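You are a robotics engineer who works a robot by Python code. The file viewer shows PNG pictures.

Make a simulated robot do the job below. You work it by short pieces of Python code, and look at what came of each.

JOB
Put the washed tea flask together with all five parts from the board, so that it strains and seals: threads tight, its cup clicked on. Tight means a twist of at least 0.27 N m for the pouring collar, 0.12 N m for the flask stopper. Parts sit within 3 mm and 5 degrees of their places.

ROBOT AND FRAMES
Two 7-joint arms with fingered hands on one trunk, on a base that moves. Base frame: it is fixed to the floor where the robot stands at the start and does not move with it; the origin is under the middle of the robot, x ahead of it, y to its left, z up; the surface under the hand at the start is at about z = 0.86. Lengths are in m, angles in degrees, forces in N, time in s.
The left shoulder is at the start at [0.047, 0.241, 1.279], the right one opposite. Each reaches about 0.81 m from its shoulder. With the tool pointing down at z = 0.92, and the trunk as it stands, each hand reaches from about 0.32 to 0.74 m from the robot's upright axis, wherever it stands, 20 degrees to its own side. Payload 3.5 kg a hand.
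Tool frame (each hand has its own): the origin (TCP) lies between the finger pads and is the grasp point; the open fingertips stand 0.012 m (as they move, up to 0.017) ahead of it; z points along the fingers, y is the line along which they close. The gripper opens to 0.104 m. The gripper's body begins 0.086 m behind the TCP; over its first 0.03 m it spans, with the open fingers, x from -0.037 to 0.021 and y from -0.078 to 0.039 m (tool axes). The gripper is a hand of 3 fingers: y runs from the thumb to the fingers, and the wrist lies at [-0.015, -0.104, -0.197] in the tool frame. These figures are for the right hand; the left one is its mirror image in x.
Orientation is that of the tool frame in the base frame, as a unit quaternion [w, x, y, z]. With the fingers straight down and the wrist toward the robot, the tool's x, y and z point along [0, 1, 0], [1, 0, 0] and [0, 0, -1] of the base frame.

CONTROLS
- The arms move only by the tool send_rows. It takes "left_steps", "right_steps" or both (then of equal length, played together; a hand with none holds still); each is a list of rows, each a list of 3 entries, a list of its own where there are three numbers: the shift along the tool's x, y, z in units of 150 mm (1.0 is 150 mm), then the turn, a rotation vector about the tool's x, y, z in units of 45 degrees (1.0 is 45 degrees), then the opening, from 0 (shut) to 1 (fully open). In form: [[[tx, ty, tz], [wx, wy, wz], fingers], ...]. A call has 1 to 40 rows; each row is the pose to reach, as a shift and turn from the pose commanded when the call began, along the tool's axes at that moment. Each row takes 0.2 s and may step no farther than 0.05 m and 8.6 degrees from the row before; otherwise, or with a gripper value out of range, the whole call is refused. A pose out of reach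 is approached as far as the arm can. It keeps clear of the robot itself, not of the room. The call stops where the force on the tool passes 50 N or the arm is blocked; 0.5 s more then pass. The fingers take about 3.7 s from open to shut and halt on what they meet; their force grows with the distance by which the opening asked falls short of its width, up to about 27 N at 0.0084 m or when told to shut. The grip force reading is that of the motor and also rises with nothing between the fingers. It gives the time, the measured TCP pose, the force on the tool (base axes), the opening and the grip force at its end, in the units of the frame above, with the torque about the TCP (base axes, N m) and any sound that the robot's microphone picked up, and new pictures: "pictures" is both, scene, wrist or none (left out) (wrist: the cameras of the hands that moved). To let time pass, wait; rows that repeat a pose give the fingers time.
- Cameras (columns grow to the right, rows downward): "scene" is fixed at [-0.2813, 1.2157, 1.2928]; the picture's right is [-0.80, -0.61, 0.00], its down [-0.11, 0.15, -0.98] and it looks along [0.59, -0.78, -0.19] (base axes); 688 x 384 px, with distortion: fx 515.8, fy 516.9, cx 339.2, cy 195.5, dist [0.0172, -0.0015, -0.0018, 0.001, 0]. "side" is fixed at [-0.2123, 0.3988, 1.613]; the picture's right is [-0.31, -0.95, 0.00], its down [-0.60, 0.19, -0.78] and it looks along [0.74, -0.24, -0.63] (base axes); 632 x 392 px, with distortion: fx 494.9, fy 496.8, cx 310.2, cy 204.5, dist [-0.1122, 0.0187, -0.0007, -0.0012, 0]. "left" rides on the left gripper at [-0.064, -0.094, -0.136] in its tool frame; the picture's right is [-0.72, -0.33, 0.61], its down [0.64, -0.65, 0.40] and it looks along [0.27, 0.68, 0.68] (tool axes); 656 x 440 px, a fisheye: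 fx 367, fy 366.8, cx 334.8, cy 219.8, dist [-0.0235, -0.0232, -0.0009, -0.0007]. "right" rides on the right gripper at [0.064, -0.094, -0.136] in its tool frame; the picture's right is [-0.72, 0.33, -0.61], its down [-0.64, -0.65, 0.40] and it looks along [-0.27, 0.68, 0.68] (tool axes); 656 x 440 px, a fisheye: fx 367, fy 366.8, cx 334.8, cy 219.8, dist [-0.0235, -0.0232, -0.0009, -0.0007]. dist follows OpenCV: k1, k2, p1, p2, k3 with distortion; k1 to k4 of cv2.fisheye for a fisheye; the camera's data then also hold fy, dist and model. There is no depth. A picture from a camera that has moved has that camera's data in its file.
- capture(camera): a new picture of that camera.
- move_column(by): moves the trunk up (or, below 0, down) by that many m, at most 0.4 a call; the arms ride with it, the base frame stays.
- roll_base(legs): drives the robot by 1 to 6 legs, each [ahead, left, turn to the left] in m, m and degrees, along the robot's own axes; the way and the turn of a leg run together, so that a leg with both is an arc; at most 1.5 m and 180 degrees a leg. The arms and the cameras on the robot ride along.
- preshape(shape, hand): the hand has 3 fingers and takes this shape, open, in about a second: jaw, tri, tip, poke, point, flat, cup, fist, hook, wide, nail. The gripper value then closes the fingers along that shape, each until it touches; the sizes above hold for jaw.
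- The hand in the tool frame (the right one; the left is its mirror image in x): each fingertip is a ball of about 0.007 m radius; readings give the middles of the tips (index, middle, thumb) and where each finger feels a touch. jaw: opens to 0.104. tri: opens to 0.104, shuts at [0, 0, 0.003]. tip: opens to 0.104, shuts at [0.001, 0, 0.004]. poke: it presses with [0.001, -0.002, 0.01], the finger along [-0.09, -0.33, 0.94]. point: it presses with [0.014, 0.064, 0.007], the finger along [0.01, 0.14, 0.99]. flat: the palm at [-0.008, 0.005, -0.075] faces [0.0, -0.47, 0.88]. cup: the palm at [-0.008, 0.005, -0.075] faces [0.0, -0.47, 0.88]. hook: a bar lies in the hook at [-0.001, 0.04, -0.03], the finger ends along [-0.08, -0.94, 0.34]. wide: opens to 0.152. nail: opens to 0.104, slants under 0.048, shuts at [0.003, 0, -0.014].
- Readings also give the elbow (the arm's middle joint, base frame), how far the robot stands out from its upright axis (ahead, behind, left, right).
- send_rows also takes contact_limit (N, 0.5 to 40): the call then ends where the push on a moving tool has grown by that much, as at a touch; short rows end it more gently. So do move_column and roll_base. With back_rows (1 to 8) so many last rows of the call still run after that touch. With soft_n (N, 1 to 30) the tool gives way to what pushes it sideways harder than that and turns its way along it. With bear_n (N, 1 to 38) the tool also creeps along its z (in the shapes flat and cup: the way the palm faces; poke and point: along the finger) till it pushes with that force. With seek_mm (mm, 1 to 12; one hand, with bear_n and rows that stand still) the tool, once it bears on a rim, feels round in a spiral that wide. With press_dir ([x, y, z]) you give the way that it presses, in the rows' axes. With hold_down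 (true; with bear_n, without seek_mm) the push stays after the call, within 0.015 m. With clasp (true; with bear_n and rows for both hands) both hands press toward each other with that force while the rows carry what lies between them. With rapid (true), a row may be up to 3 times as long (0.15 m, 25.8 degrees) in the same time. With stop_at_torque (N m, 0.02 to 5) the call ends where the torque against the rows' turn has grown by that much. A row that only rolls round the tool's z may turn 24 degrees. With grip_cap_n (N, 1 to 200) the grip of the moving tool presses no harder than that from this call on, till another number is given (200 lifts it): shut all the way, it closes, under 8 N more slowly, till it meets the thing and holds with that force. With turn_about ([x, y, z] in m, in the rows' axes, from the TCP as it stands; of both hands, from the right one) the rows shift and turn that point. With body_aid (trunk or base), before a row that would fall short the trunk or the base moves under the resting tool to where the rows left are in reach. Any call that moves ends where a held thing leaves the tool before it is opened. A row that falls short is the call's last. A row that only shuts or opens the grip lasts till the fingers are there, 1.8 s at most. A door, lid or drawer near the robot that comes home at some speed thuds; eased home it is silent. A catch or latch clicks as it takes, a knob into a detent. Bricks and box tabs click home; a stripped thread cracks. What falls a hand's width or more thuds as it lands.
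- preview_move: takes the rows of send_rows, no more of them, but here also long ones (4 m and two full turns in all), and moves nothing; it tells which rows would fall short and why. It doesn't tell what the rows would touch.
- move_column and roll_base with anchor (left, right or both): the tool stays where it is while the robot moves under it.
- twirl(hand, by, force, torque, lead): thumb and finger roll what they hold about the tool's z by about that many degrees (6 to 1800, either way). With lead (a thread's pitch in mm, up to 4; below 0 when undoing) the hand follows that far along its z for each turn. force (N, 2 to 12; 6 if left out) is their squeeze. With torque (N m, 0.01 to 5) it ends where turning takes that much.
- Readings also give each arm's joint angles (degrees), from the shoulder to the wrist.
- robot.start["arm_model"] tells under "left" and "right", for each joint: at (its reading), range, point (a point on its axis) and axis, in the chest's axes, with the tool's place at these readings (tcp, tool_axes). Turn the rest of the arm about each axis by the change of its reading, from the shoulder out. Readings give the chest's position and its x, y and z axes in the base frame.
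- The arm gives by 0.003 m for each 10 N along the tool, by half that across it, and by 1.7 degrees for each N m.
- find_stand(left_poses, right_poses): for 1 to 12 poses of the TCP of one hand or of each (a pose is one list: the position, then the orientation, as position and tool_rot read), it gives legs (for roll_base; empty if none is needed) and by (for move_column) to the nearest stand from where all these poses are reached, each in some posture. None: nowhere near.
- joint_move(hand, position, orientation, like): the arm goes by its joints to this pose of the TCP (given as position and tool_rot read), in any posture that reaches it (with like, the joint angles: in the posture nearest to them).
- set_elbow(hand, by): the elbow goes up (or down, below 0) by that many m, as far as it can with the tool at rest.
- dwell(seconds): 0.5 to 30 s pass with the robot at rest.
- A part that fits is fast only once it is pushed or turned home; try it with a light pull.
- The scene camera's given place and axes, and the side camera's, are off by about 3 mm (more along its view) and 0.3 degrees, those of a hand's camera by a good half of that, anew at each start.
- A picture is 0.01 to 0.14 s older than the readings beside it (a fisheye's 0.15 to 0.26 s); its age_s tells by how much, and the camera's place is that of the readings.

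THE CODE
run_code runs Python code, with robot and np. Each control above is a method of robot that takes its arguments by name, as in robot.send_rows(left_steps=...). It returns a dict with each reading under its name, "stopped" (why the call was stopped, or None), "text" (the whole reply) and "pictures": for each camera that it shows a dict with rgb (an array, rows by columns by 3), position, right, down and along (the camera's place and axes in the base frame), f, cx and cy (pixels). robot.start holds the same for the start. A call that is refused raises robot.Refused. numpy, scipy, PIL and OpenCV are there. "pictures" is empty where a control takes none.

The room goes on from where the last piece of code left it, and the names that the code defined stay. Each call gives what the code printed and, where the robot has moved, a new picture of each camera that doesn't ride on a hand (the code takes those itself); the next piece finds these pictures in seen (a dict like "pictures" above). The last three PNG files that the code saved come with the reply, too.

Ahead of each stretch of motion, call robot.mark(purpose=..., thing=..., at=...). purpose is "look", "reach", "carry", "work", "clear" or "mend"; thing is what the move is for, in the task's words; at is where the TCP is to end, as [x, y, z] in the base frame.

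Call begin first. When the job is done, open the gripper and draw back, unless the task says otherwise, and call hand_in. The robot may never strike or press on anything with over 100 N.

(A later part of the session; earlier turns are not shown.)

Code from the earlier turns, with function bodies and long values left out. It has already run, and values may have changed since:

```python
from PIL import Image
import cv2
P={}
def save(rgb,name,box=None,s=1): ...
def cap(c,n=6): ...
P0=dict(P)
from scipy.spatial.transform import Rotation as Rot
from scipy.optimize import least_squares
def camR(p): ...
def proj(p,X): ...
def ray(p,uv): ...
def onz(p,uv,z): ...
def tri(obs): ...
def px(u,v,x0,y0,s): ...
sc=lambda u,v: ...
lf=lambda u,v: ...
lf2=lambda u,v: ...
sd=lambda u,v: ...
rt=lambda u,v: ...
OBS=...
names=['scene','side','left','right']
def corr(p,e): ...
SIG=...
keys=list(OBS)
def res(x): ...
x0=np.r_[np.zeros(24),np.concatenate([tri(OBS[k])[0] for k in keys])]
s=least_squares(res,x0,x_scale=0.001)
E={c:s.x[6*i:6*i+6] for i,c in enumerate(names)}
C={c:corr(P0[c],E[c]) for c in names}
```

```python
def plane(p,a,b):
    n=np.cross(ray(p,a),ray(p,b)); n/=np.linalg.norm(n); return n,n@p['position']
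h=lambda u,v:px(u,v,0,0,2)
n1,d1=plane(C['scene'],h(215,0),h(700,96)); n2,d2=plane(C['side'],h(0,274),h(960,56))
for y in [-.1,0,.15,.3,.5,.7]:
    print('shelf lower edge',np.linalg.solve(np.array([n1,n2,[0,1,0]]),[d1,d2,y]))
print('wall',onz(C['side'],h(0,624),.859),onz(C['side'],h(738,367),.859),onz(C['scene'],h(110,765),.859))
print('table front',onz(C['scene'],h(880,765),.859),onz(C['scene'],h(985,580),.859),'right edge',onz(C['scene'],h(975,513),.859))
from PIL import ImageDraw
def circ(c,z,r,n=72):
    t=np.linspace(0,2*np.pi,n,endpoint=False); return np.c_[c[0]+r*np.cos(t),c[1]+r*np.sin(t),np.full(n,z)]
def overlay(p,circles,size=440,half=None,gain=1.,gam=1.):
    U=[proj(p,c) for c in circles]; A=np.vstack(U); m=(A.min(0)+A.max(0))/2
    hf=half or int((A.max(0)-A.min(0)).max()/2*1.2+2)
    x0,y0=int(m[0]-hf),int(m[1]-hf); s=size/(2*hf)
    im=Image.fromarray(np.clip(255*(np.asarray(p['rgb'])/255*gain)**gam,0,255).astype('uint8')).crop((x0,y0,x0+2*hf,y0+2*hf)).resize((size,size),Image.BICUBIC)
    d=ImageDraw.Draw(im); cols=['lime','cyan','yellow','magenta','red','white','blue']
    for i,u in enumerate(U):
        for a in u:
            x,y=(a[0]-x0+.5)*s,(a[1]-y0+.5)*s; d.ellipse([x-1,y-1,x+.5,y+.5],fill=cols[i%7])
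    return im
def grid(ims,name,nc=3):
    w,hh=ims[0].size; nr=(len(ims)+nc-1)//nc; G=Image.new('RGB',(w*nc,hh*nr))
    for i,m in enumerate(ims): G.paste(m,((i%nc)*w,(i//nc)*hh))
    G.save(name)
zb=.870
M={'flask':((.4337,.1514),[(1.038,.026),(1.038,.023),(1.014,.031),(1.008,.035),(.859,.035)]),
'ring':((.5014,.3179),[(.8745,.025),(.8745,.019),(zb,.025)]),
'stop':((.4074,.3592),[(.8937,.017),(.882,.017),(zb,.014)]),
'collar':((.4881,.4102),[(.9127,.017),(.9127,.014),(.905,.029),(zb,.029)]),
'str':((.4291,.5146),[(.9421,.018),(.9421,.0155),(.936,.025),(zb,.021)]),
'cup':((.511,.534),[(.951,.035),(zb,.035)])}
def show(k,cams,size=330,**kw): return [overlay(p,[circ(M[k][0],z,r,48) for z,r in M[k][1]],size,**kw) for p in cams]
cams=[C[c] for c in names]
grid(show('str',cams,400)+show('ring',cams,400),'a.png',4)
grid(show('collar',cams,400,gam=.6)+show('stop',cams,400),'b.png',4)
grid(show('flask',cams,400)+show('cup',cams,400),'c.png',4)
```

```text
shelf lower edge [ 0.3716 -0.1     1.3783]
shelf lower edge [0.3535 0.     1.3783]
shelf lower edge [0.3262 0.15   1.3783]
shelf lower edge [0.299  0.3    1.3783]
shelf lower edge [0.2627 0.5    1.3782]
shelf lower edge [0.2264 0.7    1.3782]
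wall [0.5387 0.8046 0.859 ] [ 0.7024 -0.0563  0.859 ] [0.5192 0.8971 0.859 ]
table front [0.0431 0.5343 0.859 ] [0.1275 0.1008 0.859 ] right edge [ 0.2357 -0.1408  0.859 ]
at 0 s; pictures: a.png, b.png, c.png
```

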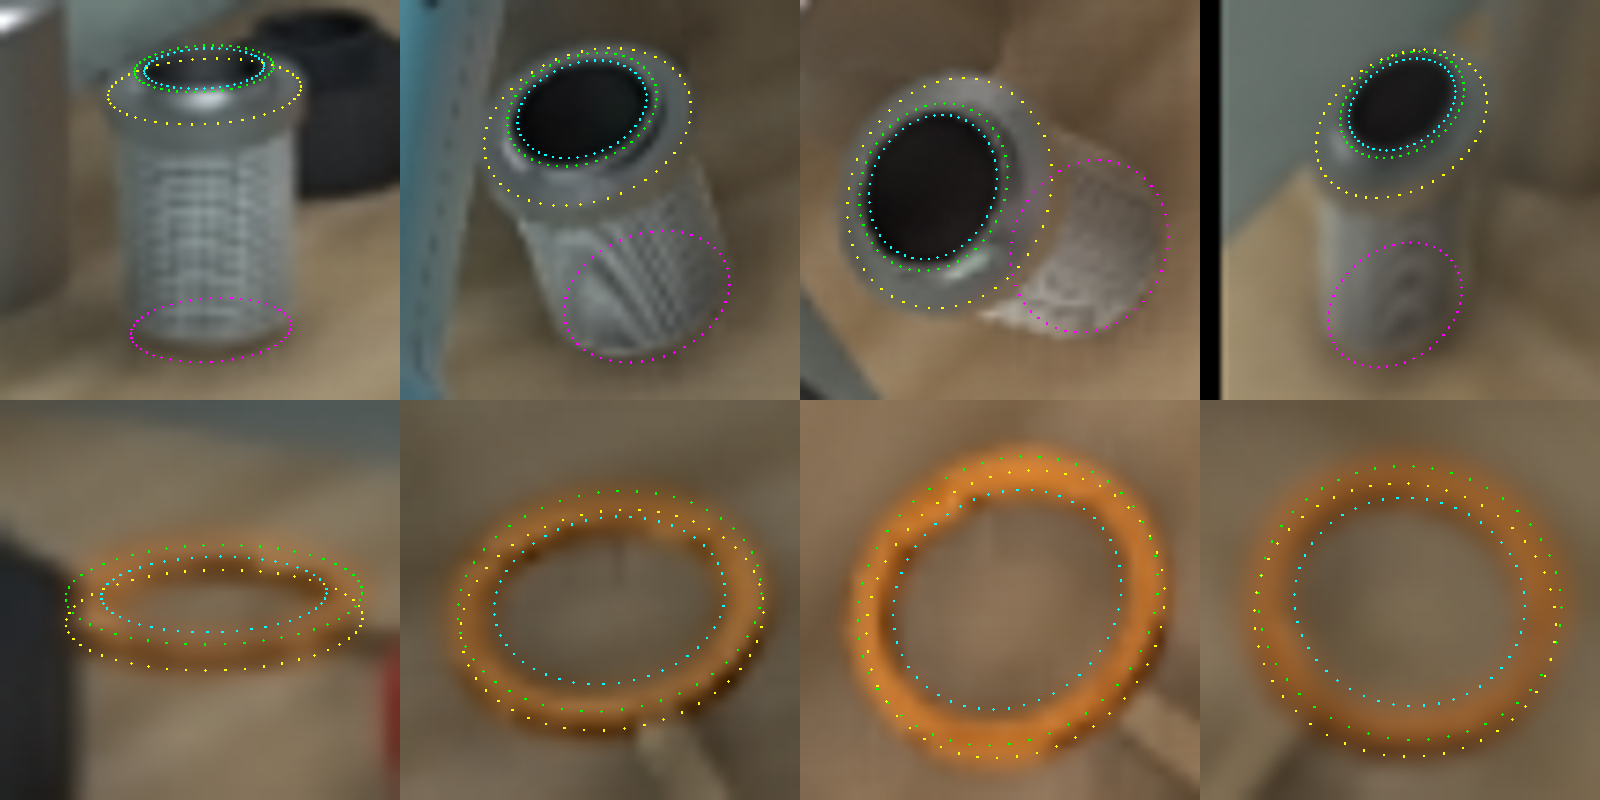

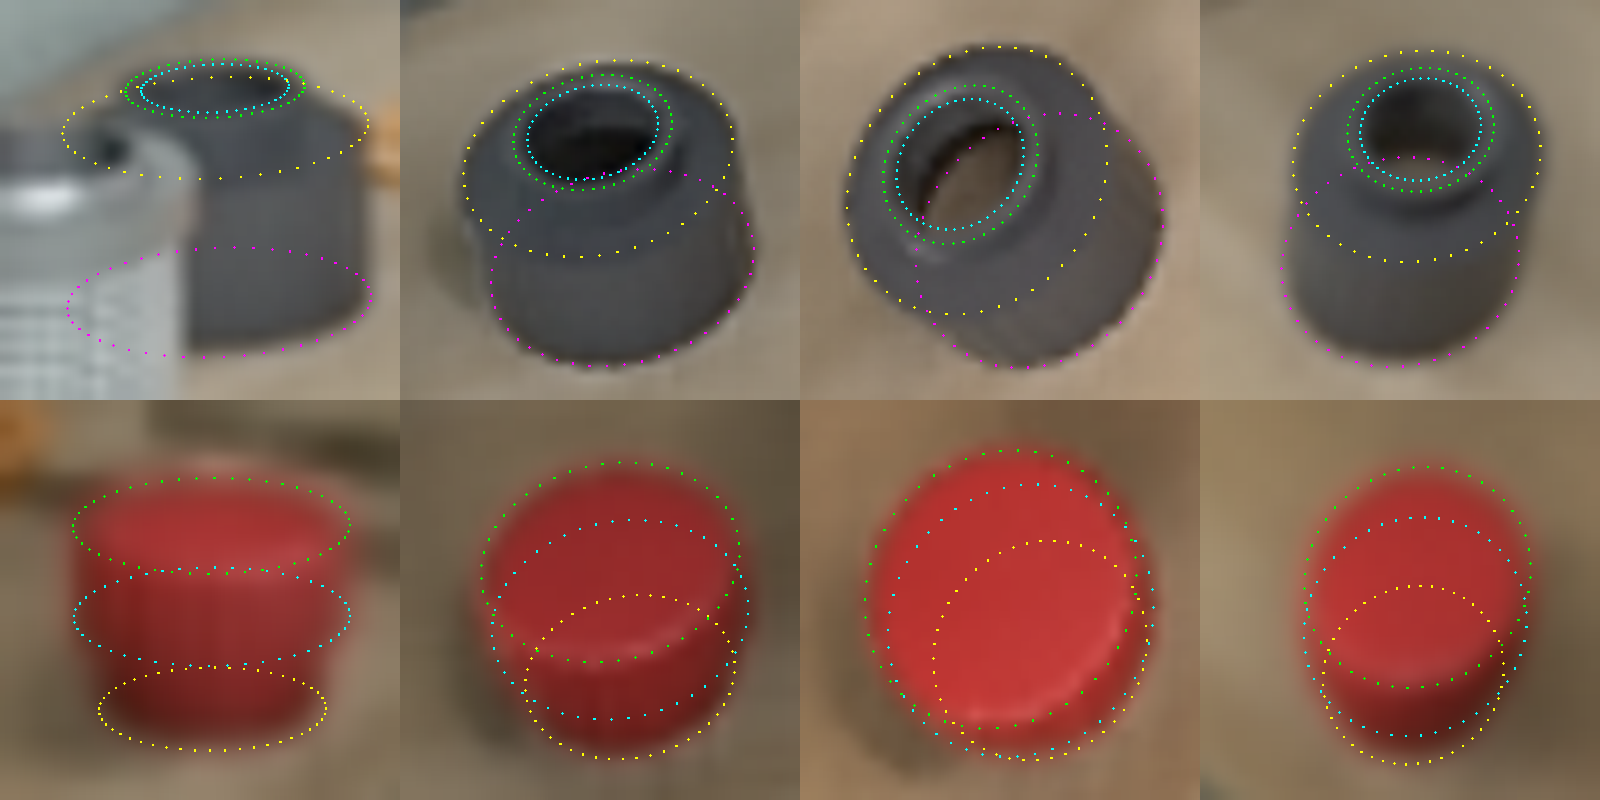

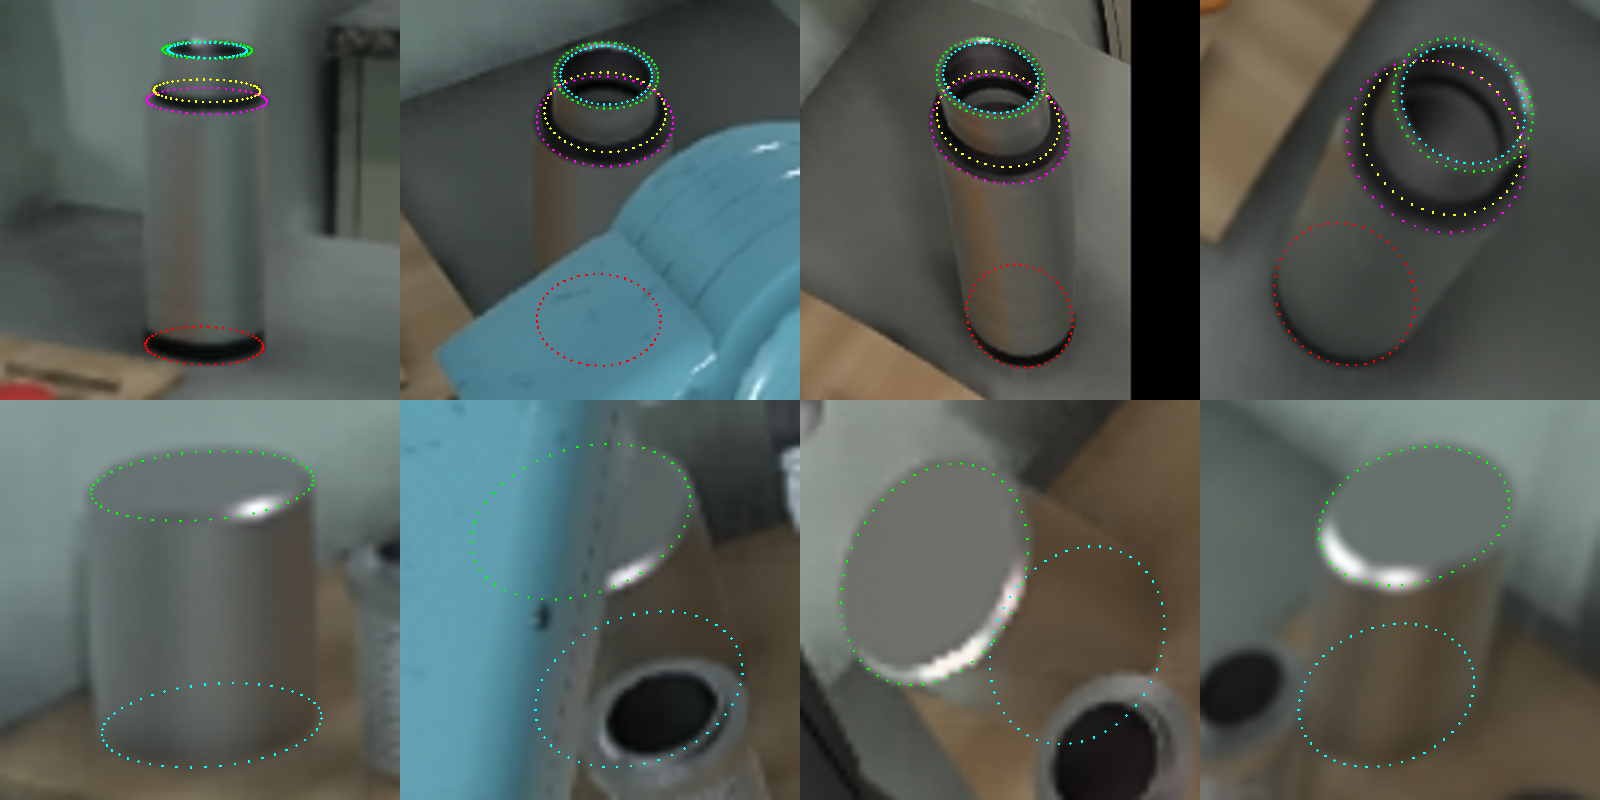

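```python
print('bracket',onz(C['scene'],h(540,129),1.374),onz(C['scene'],h(700,124),1.374),onz(C['scene'],h(180,22),1.374),onz(C['scene'],h(0,33),1.374))
print('shelf end?',onz(C['right'],h(1255,455),1.378),onz(C['right'],h(945,0),1.378),onz(C['scene'],h(870,150),1.378),onz(C['scene'],h(830,151),1.378))
AM=robot.start['arm_model']
S=robot.start
def q2R(q): return Rot.from_quat([q[1],q[2],q[3],q[0]]).as_matrix()
def R2q(R): q=Rot.from_matrix(R).as_quat(); return [float(q[3]),float(q[0]),float(q[1]),float(q[2])]
def fk(hand,q,st=None):
    st=st or S; m=AM[hand]; R=np.eye(3); t=np.zeros(3); pts=[]
    for i in range(7):
        p=np.array(m['point'][i]); a=np.array(m['axis'][i]); a=a/np.linalg.norm(a)
        pts.append(R@p+t)
        Ri=Rot.from_rotvec(a*np.radians(q[i]-m['at'][i])).as_matrix()
        t=R@(p-Ri@p)+t; R=R@Ri
    CR=np.array(st['chest axes']).T; cp=np.array(st['chest position'])
    return CR@(R@np.array(m['tcp'])+t)+cp, CR@R@np.array(m['tool_axes']).T, np.array(pts)@CR.T+cp
for hd in ['left','right']: print(fk(hd,S[hd+'_joint angles']))
def pose(hand,st=None):
    st=st or S; return np.array(st[hand+'_position']),q2R(st[hand+'_tool_rot'])
Rdown=np.array([[0,1,0],[1,0,0],[0,0,-1.]]).T
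def Rd(yaw): return Rdown@Rot.from_euler('z',yaw,degrees=True).as_matrix()   # yaw>0 clockwise from above
def Rside(az,pitch=0):
    z=np.array([np.cos(np.radians(az)),np.sin(np.radians(az)),0]); x=np.array([0,0,1.]); y=np.cross(z,x)
    return np.c_[x,y,z]@Rot.from_euler('y',-pitch,degrees=True).as_matrix()
def row(p0,R0,p,R,g): return [(R0.T@(np.array(p)-p0)/.15).tolist(),(Rot.from_matrix(R0.T@R).as_rotvec()/np.radians(45)).tolist(),float(g)]
p0,R0=pose('right')
r=robot.preview_move(right_steps=[row(p0,R0,[.41,.04,.95],Rside(80),1),row(p0,R0,[.4337,.1514,.94],Rside(80),1)])
print(r)
p0,R0=pose('left')
r=robot.preview_move(left_steps=[row(p0,R0,[.429,.5146,.945],Rd(0),1),row(p0,R0,[.4337,.1514,1.115],Rd(0),1)])
print(r['text'])
```

```text
bracket [0.6415 0.288  1.374 ] [0.4362 0.2384 1.374 ] [0.2259 0.9453 1.374 ] [0.3361 0.982  1.374 ]
shelf end? [ 0.6041 -0.3221  1.378 ] [0.3824 0.0974 1.378 ] [ 0.6336 -0.5616  1.378 ] [ 0.7105 -0.549   1.378 ]
(array([0.3312, 0.4381, 1.1617]), array([[ 0.0021,  1.0001, -0.0007],
       [ 1.    , -0.0021,  0.0007],
       [ 0.0007, -0.0007, -1.0001]]), array([[0.0467, 0.1735, 1.279 ],
       [0.0467, 0.2405, 1.279 ],
       [0.0332, 0.3232, 1.2449],
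       [0.0243, 0.5261, 1.1803],
       [0.0972, 0.5205, 1.2387],
       [0.2269, 0.4532, 1.3591],
       [0.26  , 0.4532, 1.3151]]))
(array([0.2785, 0.0538, 1.2549]), array([[ 0.0015,  1.0001, -0.0002],
       [ 1.    , -0.0015,  0.0017],
       [ 0.0017, -0.0002, -1.0001]]), array([[ 0.0467, -0.1735,  1.279 ],
       [ 0.0467, -0.2405,  1.279 ],
       [ 0.1031, -0.2451,  1.3496],
       [ 0.235 , -0.2271,  1.516 ],
       [ 0.2264, -0.1341,  1.5096],
       [ 0.1741,  0.0385,  1.4522],
       [ 0.2072,  0.0386,  1.4083]]))
{'stopped': None, 'text': 'right hand would fall short: row 1, 2 (row 1: joint 4 at its end (1 is at the shoulder); short by 0.191 m and 52.0 degrees; another posture of the arm reaches the last pose; with body_aid the robot looks for a place from which the rows are in reach)\nright fingertips at the last pose, as now bent (base frame): [[0.49, 0.143, 0.946], [0.492, 0.144, 0.929], [0.375, 0.163, 0.94]]', 'right hand would fall short': 'row 1, 2 (row 1: joint 4 at its end (1 is at the shoulder); short by 0.191 m and 52.0 degrees; another posture of the arm reaches the last pose; with body_aid the robot looks for a place from which the rows are in reach)', 'right fingertips at the last pose, as now bent (base frame)': [[0.49, 0.143, 0.946], [0.492, 0.144, 0.929], [0.375, 0.163, 0.94]], 'pictures': {}}
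every row is in reach
left fingertips at the last pose, as now bent (base frame): [[0.493, 0.146, 1.113], [0.494, 0.163, 1.112], [0.376, 0.152, 1.114]]
at 0 s; pictures: scene, side
```

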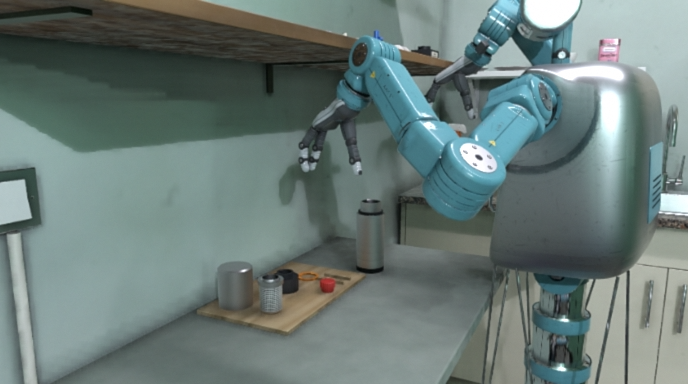

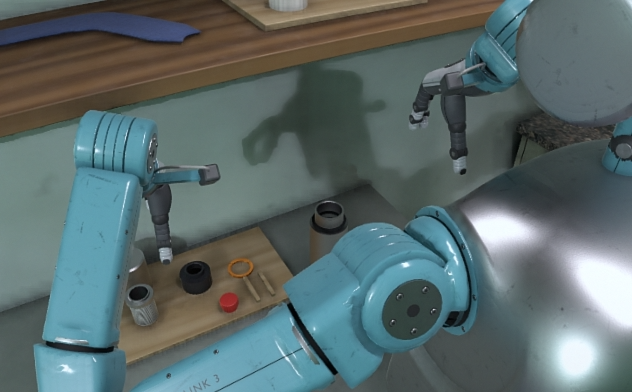

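```python
def ik(hand,p,R,q0,w=0.002,qref=None,elz=None):
    rg=np.array(AM[hand]['range']); qref=np.array(q0 if qref is None else qref,float)
    def f(q):
        pp,RR,pts=fk(hand,q)
        r=[(pp-p)*100,Rot.from_matrix(RR@R.T).as_rotvec()*20,(q-qref)*w*.1]
        if elz is not None: r.append([(pts[3][2]-elz)*3])
        return np.concatenate(r)
    s=least_squares(f,np.clip(q0,rg[:,0]+1.1,rg[:,1]-1.1),bounds=(rg[:,0]+1,rg[:,1]-1),max_nfev=60)
    return s.x,np.linalg.norm(s.fun[:6])
nrm=np.array([1,.1815,0])/np.hypot(1,.1815)
def dshelf(X):
    X=np.atleast_2d(X); a=np.maximum(0,-(X-[.3535,0,0])@nrm); b=np.maximum(0,np.maximum(1.378-X[:,2],X[:,2]-1.41)); return np.hypot(a,b)
def clear(hand,q):
    p,R,pts=fk(hand,q)
    fa=np.linspace(pts[4],pts[5],8); hd=np.linspace(pts[5],p+R@[0,.04,-.05],8)
    return min(dshelf(pts[3])[0]-.07,dshelf(fa).min()-.048,dshelf(hd).min()-.04)
rng=np.random.default_rng(0)
qr0=np.array(S['right_joint angles'])
FL=np.array([.4337,.1514])
for az in [60,75,90]:
    R=Rside(az); 
    for elz in [1.02,1.08,1.15]:
        q,e=ik('right',np.r_[FL,.95],R,[30,10,-30,80,0,0,0],elz=elz)
        print(az,elz,q.round(0),round(e,3),fk('right',q)[2][[3,5]].ravel())
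R=Rside(75); rg=np.array(AM['right']['range'])
for i in range(14):
    q,e=ik('right',np.r_[FL,.95],R,rng.uniform(rg[:,0],rg[:,1]),elz=1.08)
    if e<.01: print(q.round(0),fk('right',q)[2][3])
```

```text
60 1.02 [ -7. -22. -28.  80.  14.  12.  51.] 0.0 [ 0.0173 -0.1148  1.0048  0.2446  0.0328  0.9349]
60 1.08 [ -7. -22. -28.  80.  14.  12.  51.] 0.001 [ 0.0173 -0.1148  1.0048  0.2446  0.0328  0.9349]
60 1.15 [ -7. -22. -28.  80.  14.  12.  51.] 0.002 [ 0.0173 -0.1148  1.0048  0.2446  0.0328  0.9349]
75 1.02 [  1. -12. -31.  82. -62.   7. 140.] 0.01 [ 0.0526 -0.1645  0.9857  0.2818 -0.0121  0.9349]
75 1.08 [ -4. -21. -20.  82. -88.  19. 153.] 0.001 [ 0.0325 -0.1211  1.0009  0.2818 -0.0121  0.9349]
75 1.15 [ -4. -22. -19.  82. -89.  19. 153.] 0.001 [ 0.0318 -0.1189  1.0019  0.2817 -0.0121  0.9349]
90 1.02 [ 33.  12. -74.  78.  73.  17.  50.] 0.0 [ 0.1987 -0.2785  1.0196  0.3293 -0.0458  0.9349]
90 1.08 [  54.   12. -106.   78.  101.   39.   48.] 0.0 [ 0.2717 -0.2784  1.0796  0.3293 -0.0458  0.9349]
90 1.15 [  63.    9. -120.   78.  110.   49.   52.] 0.021 [ 0.298  -0.2614  1.1109  0.3294 -0.046   0.9349]
[  55.    7. -114.   82.  123.   60.   32.] [ 0.2751 -0.2513  1.0801]
[  40.   10.  -92.   82.  -69.  -45. -157.] [ 0.2231 -0.2672  1.0341]
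[ -4. -22. -19.  82. -89.  19. 153.] [ 0.0318 -0.1189  1.0019]
[   5.   -6.  -39.   82. -163.   -4. -112.] [ 0.0702 -0.1893  0.9813]
[  55.    7. -113.   82.  -57.  -60. -148.] [ 0.2748 -0.2514  1.0798]
[  55.    7. -114.   82.  -57.  -60. -148.] [ 0.2749 -0.2514  1.0799]
[ -4. -22. -19.  82.  92. -19. -27.] [ 0.0318 -0.1189  1.0019]
[   5.   -6.  -39.   82. -163.   -4. -112.] [ 0.0702 -0.1893  0.9813]
at 0 s; pictures: none, as the robot has not moved
```

```python
for az,pt in [(95,20),(105,20)]:
  R=Rside(az,pt); print('z',R[:,2])
  g=np.r_[FL,.94]; pre=g-R[:,2]*.10
  for seed in ([50,20,-90,80,-80,-40,-130],[50,20,-90,80,100,40,50]):
    for elz in [1.03,1.08,1.13]:
        q,e=ik('right',pre,R,seed,elz=elz); qg,eg=ik('right',g,R,q)
        cl=[clear('right',qr0+(q-qr0)*t) for t in np.linspace(0,1,21)]
        print(az,elz,q.round(0),round(e,3),'grasp',qg.round(0),fk('right',qg)[2][3],'minclear',round(min(cl),3),np.argmin(cl))
R=Rside(100,20);g=np.r_[FL,.94]; pre=g-R[:,2]*.10
q,e=ik('right',pre,R,[50,20,-90,80,-80,-40,-130],elz=1.06);print(q)
for t in np.linspace(0,1,11):
    p,RR,pts=fk('right',qr0+(q-qr0)*t); print(round(t,1),p,RR[:,2],'el',pts[3],'wr',pts[5],round(clear('right',qr0+(q-qr0)*t),3))
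```

```text
z [-0.0819  0.9361 -0.342 ]
95 1.03 [  66.   33. -105.  102.  -45.  -22. -171.] 0.03 grasp [  64.   15. -108.   88.  -43.  -28. -171.] [ 0.2993 -0.2926  1.1199] minclear -0.018 8
95 1.08 [  67.   33. -105.  102.  -45.  -22. -171.] 0.017 grasp [  64.   15. -108.   88.  -43.  -28. -171.] [ 0.2993 -0.2926  1.1199] minclear -0.018 8
95 1.13 [  67.   33. -105.  102.  -45.  -22. -171.] 0.005 grasp [  64.   15. -108.   88.  -43.  -28. -171.] [ 0.2993 -0.2926  1.1199] minclear -0.018 8
95 1.03 [ 50.  34. -84. 102. 163.  14. -32.] 0.015 grasp [ 46.  17. -83.  88. 158.  17. -33.] [ 0.2457 -0.3004  1.0584] minclear -0.04 13
95 1.08 [ 51.  34. -84. 102. 163.  14. -32.] 0.004 grasp [ 46.  17. -83.  88. 158.  17. -33.] [ 0.2458 -0.3004  1.0585] minclear -0.04 13
95 1.13 [ 61.  34. -98. 102. 141.  19.  -2.] 0.0 grasp [ 57.  17. -99.  88. 141.  23.  -3.] [ 0.2809 -0.2995  1.096 ] minclear -0.02 8
z [-0.2432  0.9077 -0.342 ]
105 1.03 [  60.   32.  -91.   91. -163.   -3.  -60.] 0.017 grasp [  50.   17.  -85.   82. -163.    3.  -70.] [ 0.2624 -0.2993  1.0745] minclear -0.042 8
105 1.08 [  60.   32.  -91.   91. -163.   -3.  -60.] 0.008 grasp [  50.   17.  -85.   82. -163.    3.  -70.] [ 0.2624 -0.2993  1.0745] minclear -0.042 8
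105 1.13 [  62.   32.  -94.   91. -138.   -3.  -84.] 0.0 grasp [  49.   16.  -83.   82. -146.    4.  -89.] [ 0.2586 -0.2987  1.0703] minclear -0.041 8
105 1.03 [ 57.  32. -87.  91. -37.   3. 171.] 0.02 grasp [ 54.  17. -90.  82. -38.  -4. 169.] [ 0.2731 -0.3     1.0866] minclear -0.042 8
105 1.08 [ 57.  32. -87.  91. -37.   3. 171.] 0.008 grasp [ 54.  17. -90.  82. -38.  -4. 169.] [ 0.2731 -0.3     1.0866] minclear -0.042 8
105 1.13 [ 62.  32. -94.  91.  42.   3.  96.] 0.0 grasp [ 49.  16. -83.  82.  34.  -4.  91.] [ 0.2587 -0.2987  1.0705] minclear -0.041 8
[  61.651    33.2932  -95.9281   96.8551  -50.0691   -9.2587 -171.    ]
0.0 [0.2785 0.0538 1.2549] [-0.0002  0.0017 -1.0001] el [ 0.235  -0.2271  1.516 ] wr [0.1741 0.0385 1.4522] 0.029
0.1 [0.269  0.0743 1.2322] [-0.2398  0.0659 -0.9687] el [ 0.2681 -0.2432  1.4859] wr [0.2183 0.0293 1.4453] 0.033
0.2 [0.2632 0.0948 1.2187] [-0.4363  0.1415 -0.8887] el [ 0.2957 -0.2592  1.4506] wr [0.2625 0.0178 1.4287] 0.022
0.3 [0.2649 0.1136 1.2112] [-0.5827  0.2303 -0.7795] el [ 0.317  -0.2752  1.4114] wr [0.3046 0.0043 1.4023] -0.001
0.4 [0.2765 0.1292 1.2053] [-0.6764  0.334  -0.6566] el [ 0.3315 -0.2912  1.3694] wr [ 0.3425 -0.0115  1.3662] -0.031
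0.5 [0.2985 0.1398 1.1961] [-0.7159  0.4518 -0.5325] el [ 0.3386 -0.3069  1.326 ] wr [ 0.374  -0.0293  1.3215] 0.006
0.6 [0.3291 0.1436 1.1786] [-0.6997  0.579  -0.4188] el [ 0.3384 -0.3225  1.2824] wr [ 0.3971 -0.0491  1.2695] 0.05
0.7 [0.3649 0.1389 1.1491] [-0.6275  0.706  -0.3286] el [ 0.331  -0.3379  1.2399] wr [ 0.4103 -0.0709  1.2118] 0.091
0.8 [0.4011 0.1241 1.1051] [-0.5039  0.8182 -0.2771] el [ 0.3168 -0.353   1.2   ] wr [ 0.4123 -0.0946  1.1505] 0.134
0.9 [0.4315 0.0978 1.0461] [-0.3417  0.8977 -0.2785] el [ 0.2963 -0.3678  1.1636] wr [ 0.4024 -0.12    1.0882] 0.177
1.0 [0.45   0.0588 0.9741] [-0.1634  0.9257 -0.3413] el [ 0.2706 -0.3822  1.1319] wr [ 0.3803 -0.147   1.0272] 0.218
at 0 s; pictures: none, as the robot has not moved
```

```python
from scipy.spatial.transform import Slerp
def bez(P_,t):
    P_=[np.array(a,float) for a in P_]
    while len(P_)>1: P_=[a*(1-t)+b*t for a,b in zip(P_[:-1],P_[1:])]
    return P_[0]
def slerp(Ra,Rb,t): return Ra@Rot.from_rotvec(Rot.from_matrix(Ra.T@Rb).as_rotvec()*t).as_matrix()
def sm(t,a=0,b=1):
    t=np.clip((t-a)/(b-a),0,1); return t*t*(3-2*t)
def resample(fn,vmax=.03,wmax=7.,n_min=3,ease=True):
    T=np.linspace(0,1,400); Ps=[fn(t) for t in T]
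    d=[max(np.linalg.norm(b[0]-a[0])/vmax,np.degrees(Rot.from_matrix(a[1].T@b[1]).magnitude())/wmax,1e-6) for a,b in zip(Ps[:-1],Ps[1:])]
    s=np.r_[0,np.cumsum(d)]; L=s[-1]
    n=max(n_min,int(np.ceil(L)))
    while True:
        k=np.arange(n); v=np.minimum(1,np.minimum((k+1)/3,(n-k)/3.5)) if ease else np.ones(n)
        if v.sum()>=L: break
        n+=1
    u=np.cumsum(v)/v.sum()*L
    return [fn(float(np.interp(x,s,T))) for x in u]
def track(hand,path,q,verbose=True):
    out=[]
    for P_ in path:
        q,e=ik(hand,P_[0],P_[1],q); pts=fk(hand,q)[2]; out.append((q,e,clear(hand,q),pts))
        if verbose: print(P_[0].round(3),q.round(0),round(e,2),'el',pts[3].round(2),'wr',pts[5].round(2),round(clear(hand,q),3))
    return out
p0,R0=pose('right')
for az,pt in [(100,30),(110,25),(120,25)]:
    R=Rside(az,pt); g=np.r_[FL,.94]; pre=g-R[:,2]*.09
    fn=lambda t:(bez([p0,[.30,-.02,1.12],pre-R[:,2]*.10,pre],t),slerp(R0,R,sm(t,.05,1)),1)
    path=resample(fn)
    o=track('right',path,qr0,az==110)
    print(az,pt,len(path),o[-1][0].round(0),min(a[2] for a in o))
    print(robot.preview_move(right_steps=[row(p0,R0,*a) for a in path])['text'])
```

```text
100 30 15 [  60.   31.  -88.  103. -163.   20.  -64.] 0.035091065658015515
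every row is in reach
right fingertips at the last pose, as now bent (base frame): [[0.503, 0.089, 0.988], [0.505, 0.082, 0.973], [0.388, 0.065, 0.984]]
[0.281 0.05  1.246] [145.   3. -89. 119. -77.  85. -65.] 0.0 el [ 0.24 -0.23  1.51] wr [0.18 0.03 1.44] 0.035
[0.285 0.041 1.23 ] [144.   4. -91. 122. -80.  83. -63.] 0.0 el [ 0.24 -0.23  1.51] wr [0.18 0.03 1.43] 0.044
[0.295 0.03  1.205] [141.   6. -94. 126. -85.  80. -60.] 0.0 el [ 0.26 -0.25  1.5 ] wr [0.19 0.01 1.4 ] 0.057
[0.308 0.02  1.18 ] [138.   9. -98. 130. -92.  77. -58.] 0.0 el [ 0.27 -0.26  1.48] wr [ 0.21 -0.01  1.38] 0.066
[0.323 0.013 1.157] [ 133.   14. -103.  134. -100.   73.  -56.] 0.0 el [ 0.28 -0.28  1.46] wr [ 0.22 -0.03  1.35] 0.06
[0.341 0.008 1.134] [ 128.   19. -107.  135. -110.   68.  -55.] 0.0 el [ 0.3  -0.31  1.43] wr [ 0.25 -0.06  1.33] 0.044
[0.36  0.005 1.113] [ 122.   25. -111.  135. -121.   61.  -56.] 0.0 el [ 0.3  -0.34  1.4 ] wr [ 0.27 -0.08  1.3 ] 0.038
[0.379 0.004 1.093] [ 115.   30. -114.  133. -130.   53.  -58.] 0.0 el [ 0.31 -0.37  1.37] wr [ 0.3  -0.11  1.27] 0.043
[0.397 0.005 1.074] [ 109.   35. -115.  129. -137.   44.  -59.] 0.0 el [ 0.3  -0.39  1.33] wr [ 0.32 -0.13  1.24] 0.056
[0.414 0.009 1.057] [ 102.   37. -115.  124. -142.   34.  -61.] 0.0 el [ 0.3 -0.4  1.3] wr [ 0.35 -0.15  1.21] 0.074
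[0.431 0.014 1.041] [  96.   38. -114.  117. -146.   24.  -62.] 0.0 el [ 0.3  -0.41  1.27] wr [ 0.37 -0.16  1.17] 0.093
[0.446 0.022 1.024] [  89.   38. -111.  109. -149.   13.  -62.] 0.0 el [ 0.3  -0.4   1.24] wr [ 0.39 -0.16  1.14] 0.113
[0.459 0.036 1.007] [  82.   35. -109.  100. -150.    3.  -63.] 0.0 el [ 0.3  -0.39  1.21] wr [ 0.42 -0.16  1.1 ] 0.134
[0.465 0.054 0.991] [  76.   31. -106.   92. -151.   -4.  -65.] 0.0 el [ 0.3  -0.37  1.19] wr [ 0.43 -0.15  1.07] 0.153
[0.464 0.068 0.982] [  73.   29. -104.   89. -151.   -5.  -65.] 0.0 el [ 0.3  -0.36  1.17] wr [ 0.43 -0.14  1.05] 0.164
[0.462 0.075 0.978] [  72.   28. -103.   88. -151.   -5.  -66.] 0.0 el [ 0.3  -0.36  1.17] wr [ 0.43 -0.13  1.05] 0.169
110 25 16 [  72.   28. -103.   88. -151.   -5.  -66.] 0.03499571862164282
every row is in reach
right fingertips at the last pose, as now bent (base frame): [[0.513, 0.099, 0.982], [0.516, 0.093, 0.966], [0.405, 0.055, 0.977]]
120 25 16 [  89.   14. -132.   73. -128.  -30.  -71.] 0.0327731255916254
every row is in reach
right fingertips at the last pose, as now bent (base frame): [[0.521, 0.113, 0.982], [0.525, 0.108, 0.966], [0.422, 0.052, 0.977]]
at 0 s; pictures: scene, side
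```

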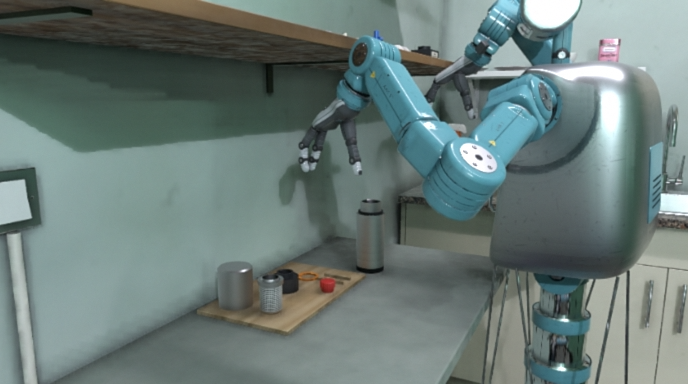

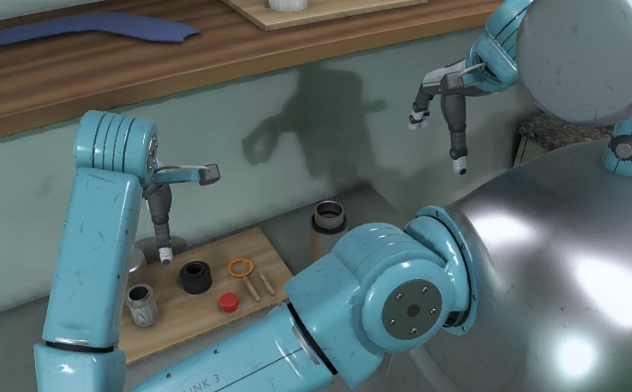

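```python
LOG=[]
def brief(r,hands=('left','right')):
    skip=('trunk travel','stands out','chest axes','robot x')
    other=[h_ for h_ in ('left','right') if h_ not in hands]
    print('\n'.join(l for l in r['text'].split('\n') if not l.startswith(skip) and not any(l.startswith(o+'_') and not l.startswith((o+'_force',o+'_ft')) for o in other)))
def go(hand,path,**kw):
    global S
    p0,R0=pose(hand)
    r=robot.send_rows(**{hand+'_steps':[row(p0,R0,*a) for a in path]},**kw)
    S=r; LOG.append(r); brief(r,(hand,)); return r
def prev(hand,path):
    p0,R0=pose(hand); print(robot.preview_move(**{hand+'_steps':[row(p0,R0,*a) for a in path]})['text'])
def ccap(c,n=5):
    p=cap(c,n); p['name']=c; q=corr(p,E[c]); q['raw']=p; return q
RH=Rside(100,24); gR=np.r_[FL,.938]; pre=gR-RH[:,2]*.085
p0,R0=pose('right')
fn=lambda t:(bez([p0,[.29,-.03,1.12],pre-RH[:,2]*.10,pre],t),slerp(R0,RH,sm(t,.05,1)),1)
path=resample(fn)
prev('right',path+[(gR,RH,1)])
robot.mark(purpose='reach',thing='tea flask',at=pre.tolist())
r=go('right',path)
pr1=ccap('right'); save(pr1['rgb'],'a.png',None,2)
grid(show('flask',[pr1],900),'b.png',1)
```

```text
every row is in reach
right fingertips at the last pose, as now bent (base frame): [[0.489, 0.166, 0.942], [0.491, 0.16, 0.926], [0.374, 0.142, 0.937]]
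time: 3.6
left_force: [-0.2, -0.1, 0.1]
left_ft_torque: [-0.02, -0.01, 0.04]
right_position: [0.4461, 0.0734, 0.9727]
right_tool_rot: [-0.418, 0.54, 0.643, 0.347]
right_force: [-0.7, 0.0, 0.3]
right_ft_torque: [0.01, -0.05, 0.03]
right_finger_gap: 0.1037
right_finger_force: 0.0
right_shape: jaw
right_fingertips: [[0.0061, 0.0582, 0.0036], [-0.0106, 0.0592, 0.004], [-0.0003, -0.0588, 0.0015]]
right_joint angles: [52.9, 31.1, -82.8, 98.4, -162.2, 12.4, -68.1]
right_elbow: [0.2523, -0.3721, 1.1007]
right joints allow a turn about the tool's z of: [160.0, -100.0]
chest position: [0.0269, 0.0001, 1.2807]
at 4 s; pictures: scene, side, a.png, b.png
```

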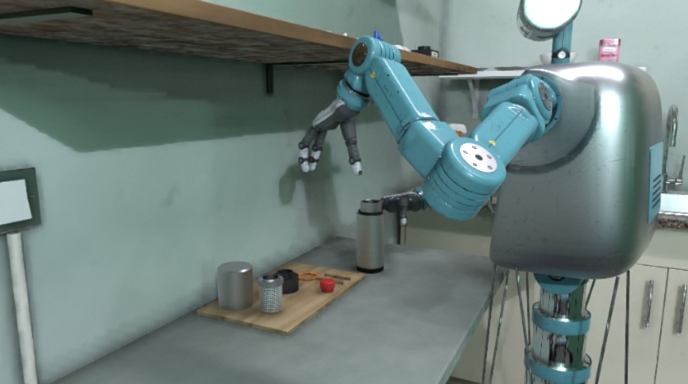

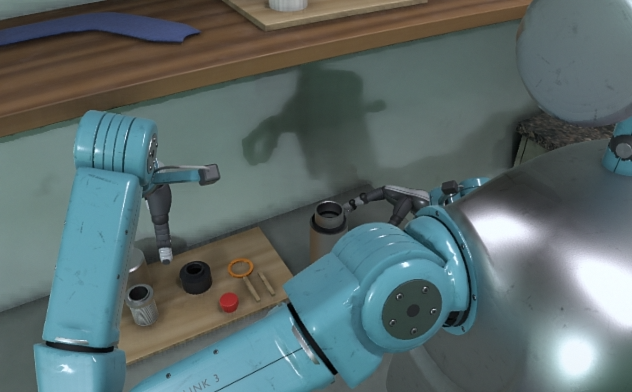

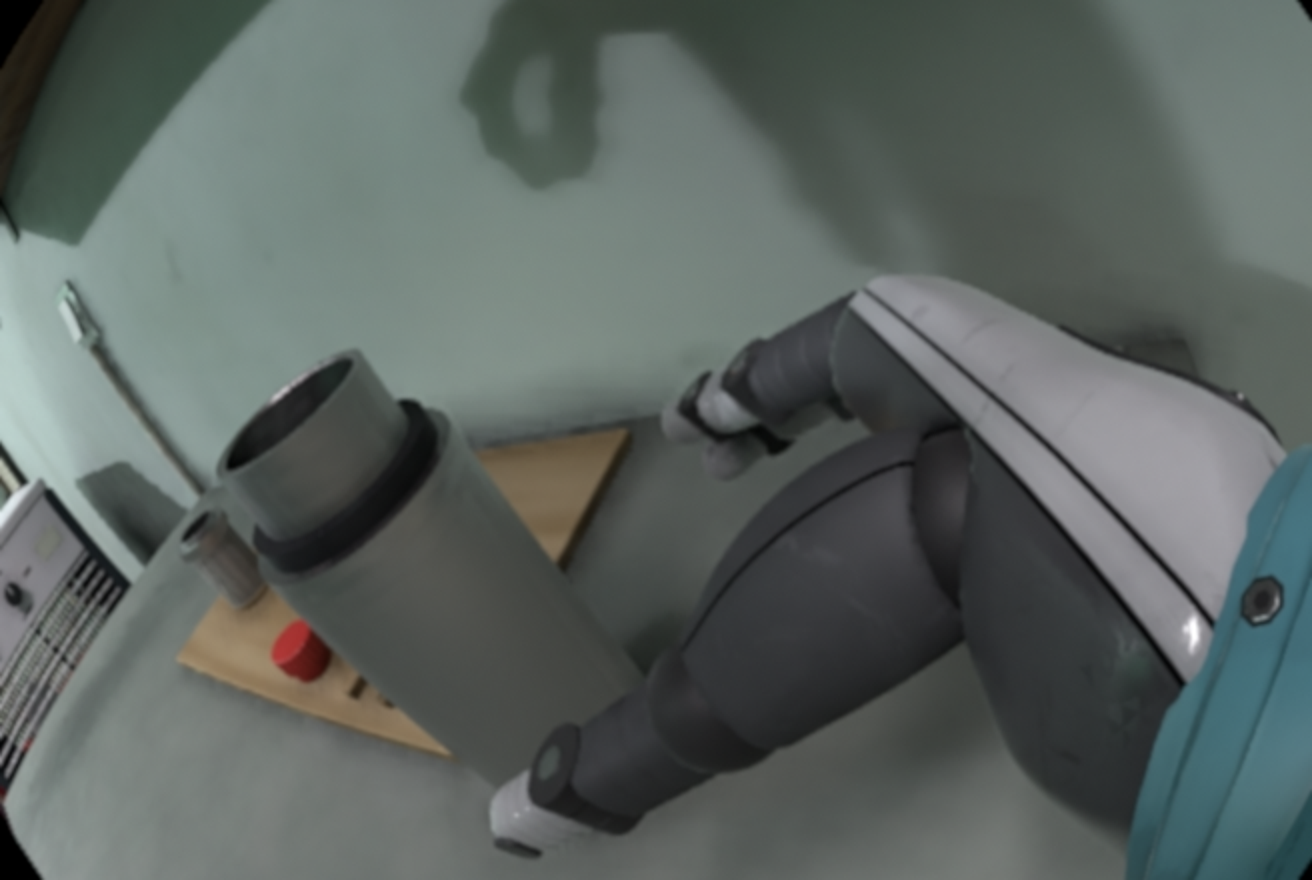

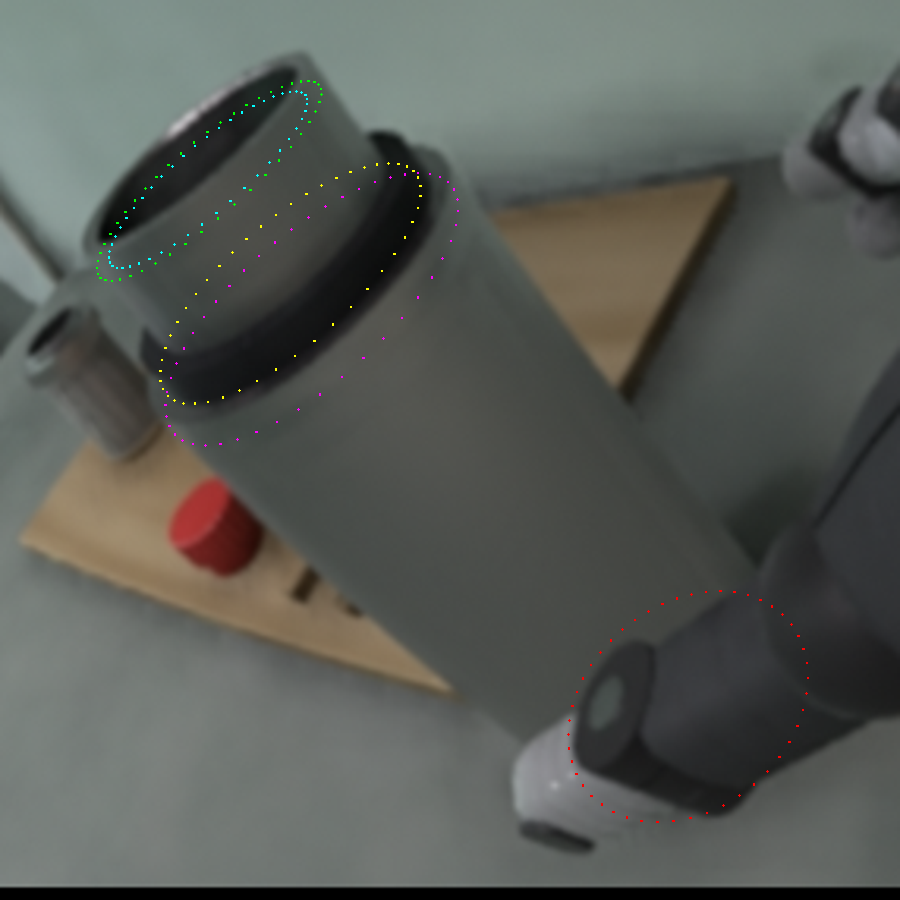

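```python
r=robot.capture(camera='right'); print(r['text']); print({k:v for k,v in r['pictures']['right'].items() if k!='rgb'})
p,R=pose('right'); print(p+R@[.064,-.094,-.136], R@[-.27,.68,.68], pre)
pr1=ccap('right')
sc1=ccap('scene');sd1=ccap('side')
grid(show('flask',[pr1],500)+show('stop',[pr1],500,half=30)+show('str',[pr1],500,half=40)+show('flask',[sc1,sd1,ccap('left')],500),'b.png',3)
```

```text
taken
{'position': array([ 0.3725, -0.0399,  1.0884]), 'right': array([ 0.4689, -0.7848, -0.4053]), 'down': array([-0.6642, -0.0108, -0.7475]), 'along': array([ 0.5822,  0.6197, -0.5263]), 'f': 367.0, 'cx': 334.8, 'cy': 219.8, 'fy': 366.8, 'dist': array([-0.0235, -0.0232, -0.0009, -0.0007]), 'model': 'fisheye', 'age_s': 0.219}
[ 0.3714 -0.0393  1.0873] [ 0.5769  0.6209 -0.5285] [0.4472 0.0749 0.9726]
at 4 s; pictures: b.png
```

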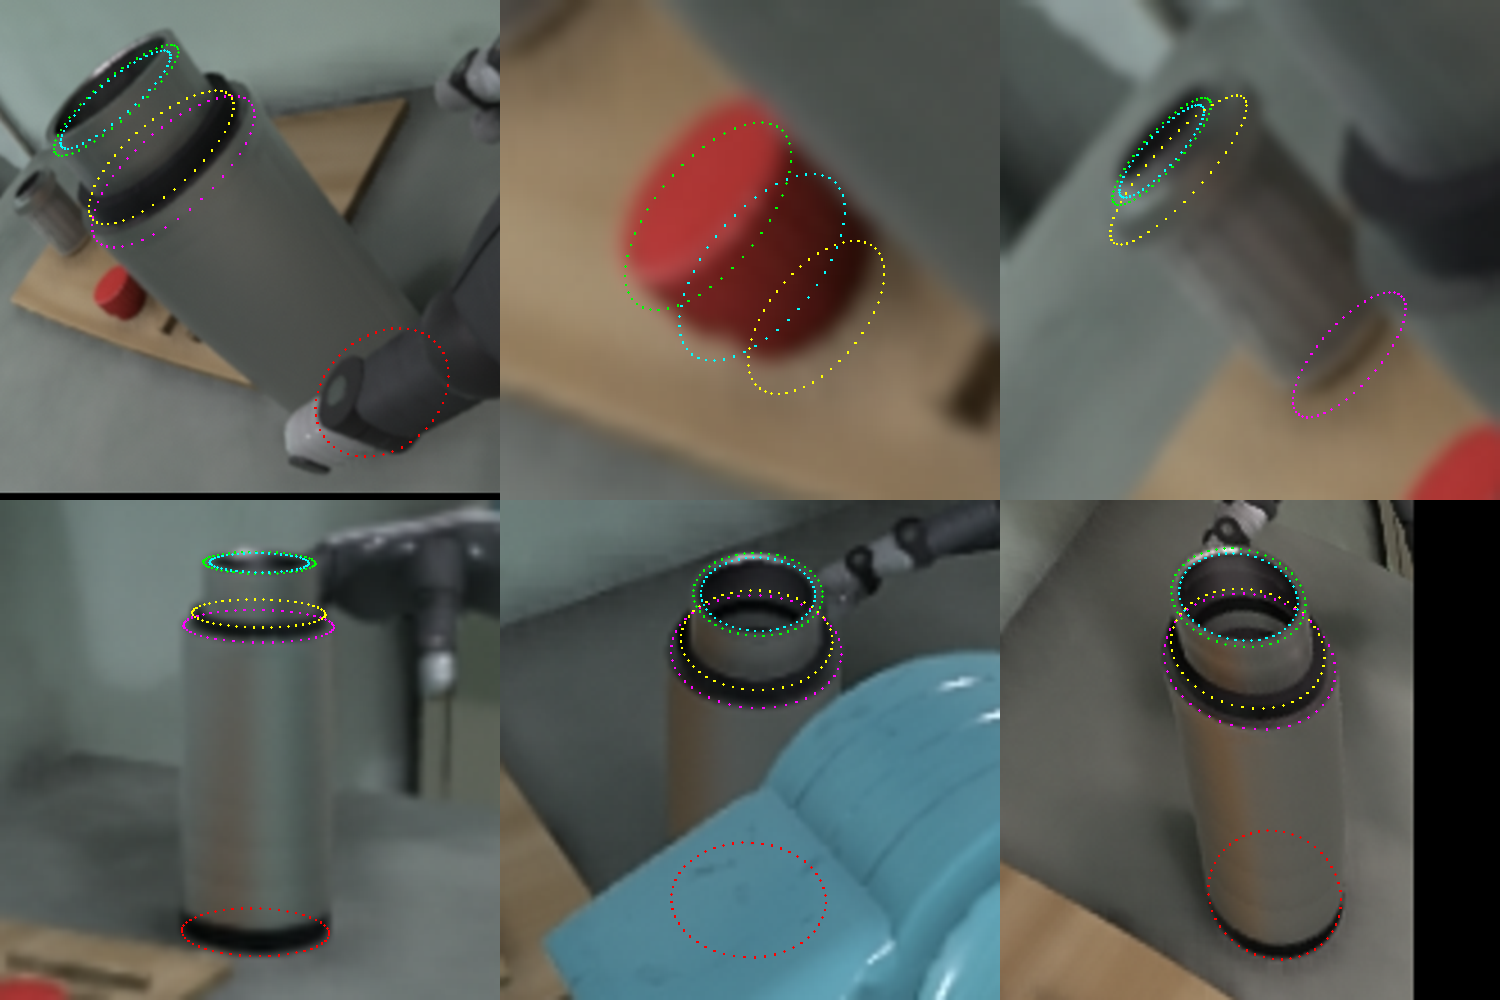

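```python
v1=pr1['raw']
OBS['mouth'].append((v1,h(289,411)))
OBS['stop'].append((v1,h(292,644)))
OBS['str'].append((v1,h(198,526)))
OBS['bc2'].append((v1,h(630,428)))
OBS['bc3']=[sc(620,882),lf(480,1180),(v1,h(176,659))]
def bundle():
    global E,XB
    keys=list(OBS)
    def res(x):
        E_={c:x[6*i:6*i+6] for i,c in enumerate(names)}
        r=[E_[c]/SIG[c] for c in names]
        for j,k in enumerate(keys):
            X=x[24+3*j:27+3*j]
            for p,uv in OBS[k]: r.append((proj(corr(p,E_[p['name']]),X)[0]-uv)/0.5)
        return np.concatenate(r)
    x0=np.r_[np.zeros(24),np.concatenate([tri(OBS[k])[0] for k in keys])]
    s=least_squares(res,x0,x_scale=0.001)
    E={c:s.x[6*i:6*i+6] for i,c in enumerate(names)}
    for c in names: print(c,E[c][:3]*1000,np.degrees(E[c][3:]))
    XB={k:s.x[24+3*j:27+3*j] for j,k in enumerate(keys)}
    for k in keys: print(k,XB[k],[np.round(proj(corr(p,E[p['name']]),XB[k])[0]-uv,1).tolist() for p,uv in OBS[k]])
    print(np.sqrt(np.mean(s.fun[24:]**2))*.5)
for c in ['scene','side']: SIG[c]=np.r_[.003,.003,.006,[np.radians(.3)]*3]
for c in ['left','right']: SIG[c]=np.r_[.0018,.0018,.0035,[np.radians(.18)]*3]
bundle()
def tips(hand,st=None):
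    st=st or S; p,R=pose(hand,st); return p+np.array(st[hand+'_fingertips'])@R.T
def ballc(p,X,r=.007):
    v=X-p['position']; v/=np.linalg.norm(v); a=np.cross(v,[0,0,1]);a/=np.linalg.norm(a);b=np.cross(v,a); t=np.linspace(0,6.283,30)[:,None]
    return X+r*(np.cos(t)*a+np.sin(t)*b)
C={c:corr(P0[c],E[c]) for c in names}
ims=[]
for c,hd in [('left','left'),('right','right'),('scene','left'),('side','left'),('scene','right'),('side','right')]:
    ims.append(overlay(C[c],[ballc(C[c],X) for X in tips(hd,robot.start)],520))
grid(ims,'a.png',3)
```

```text
scene [ 2.2562 -0.9107  3.3374] [-0.2327  0.1827  0.2524]
side [  2.4518   0.7756 -10.0704] [ 0.1755 -0.2249 -0.0526]
left [ 1.8214 -3.1814 -3.107 ] [-0.1219 -0.1005 -0.3089]
right [ 5.0289  1.0701 -0.0349] [ 0.2835 -0.4951 -0.1595]
mouth [0.4349 0.1443 1.0385] [[0.6, -0.1], [-0.1, 0.0], [0.6, -0.0], [-0.1, -0.7], [0.1, 0.2]]
ring [0.5045 0.3113 0.871 ] [[-0.1, 0.3], [0.3, -0.1], [0.1, -0.2], [-0.2, -0.3]]
stop [0.41   0.3533 0.8903] [[-0.3, 1.0], [0.8, -0.0], [-0.2, -0.2], [-0.1, -0.0], [-0.3, -0.6]]
collar [0.4913 0.4047 0.9107] [[0.3, 0.1], [0.1, -0.5], [-0.3, 0.7], [-0.0, -0.4]]
str [0.4333 0.5106 0.9386] [[-1.1, 0.8], [1.0, -0.3], [-0.2, -0.0], [0.6, -0.4], [-1.3, 0.1]]
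bc2 [0.6228 0.2441 0.8671] [[-0.8, -0.1], [0.2, 0.2], [0.4, -0.3], [0.6, -0.0], [-0.3, 0.4]]
tc [ 0.7071 -0.0685  0.8566] [[0.1, -0.5], [-0.5, 0.2], [-0.3, 0.1], [0.1, 0.7]]
bc3 [0.3443 0.548  0.8649] [[1.4, -1.5], [-1.8, 0.4], [1.9, 1.5]]
0.6126723984571069
at 4 s; pictures: a.png
```

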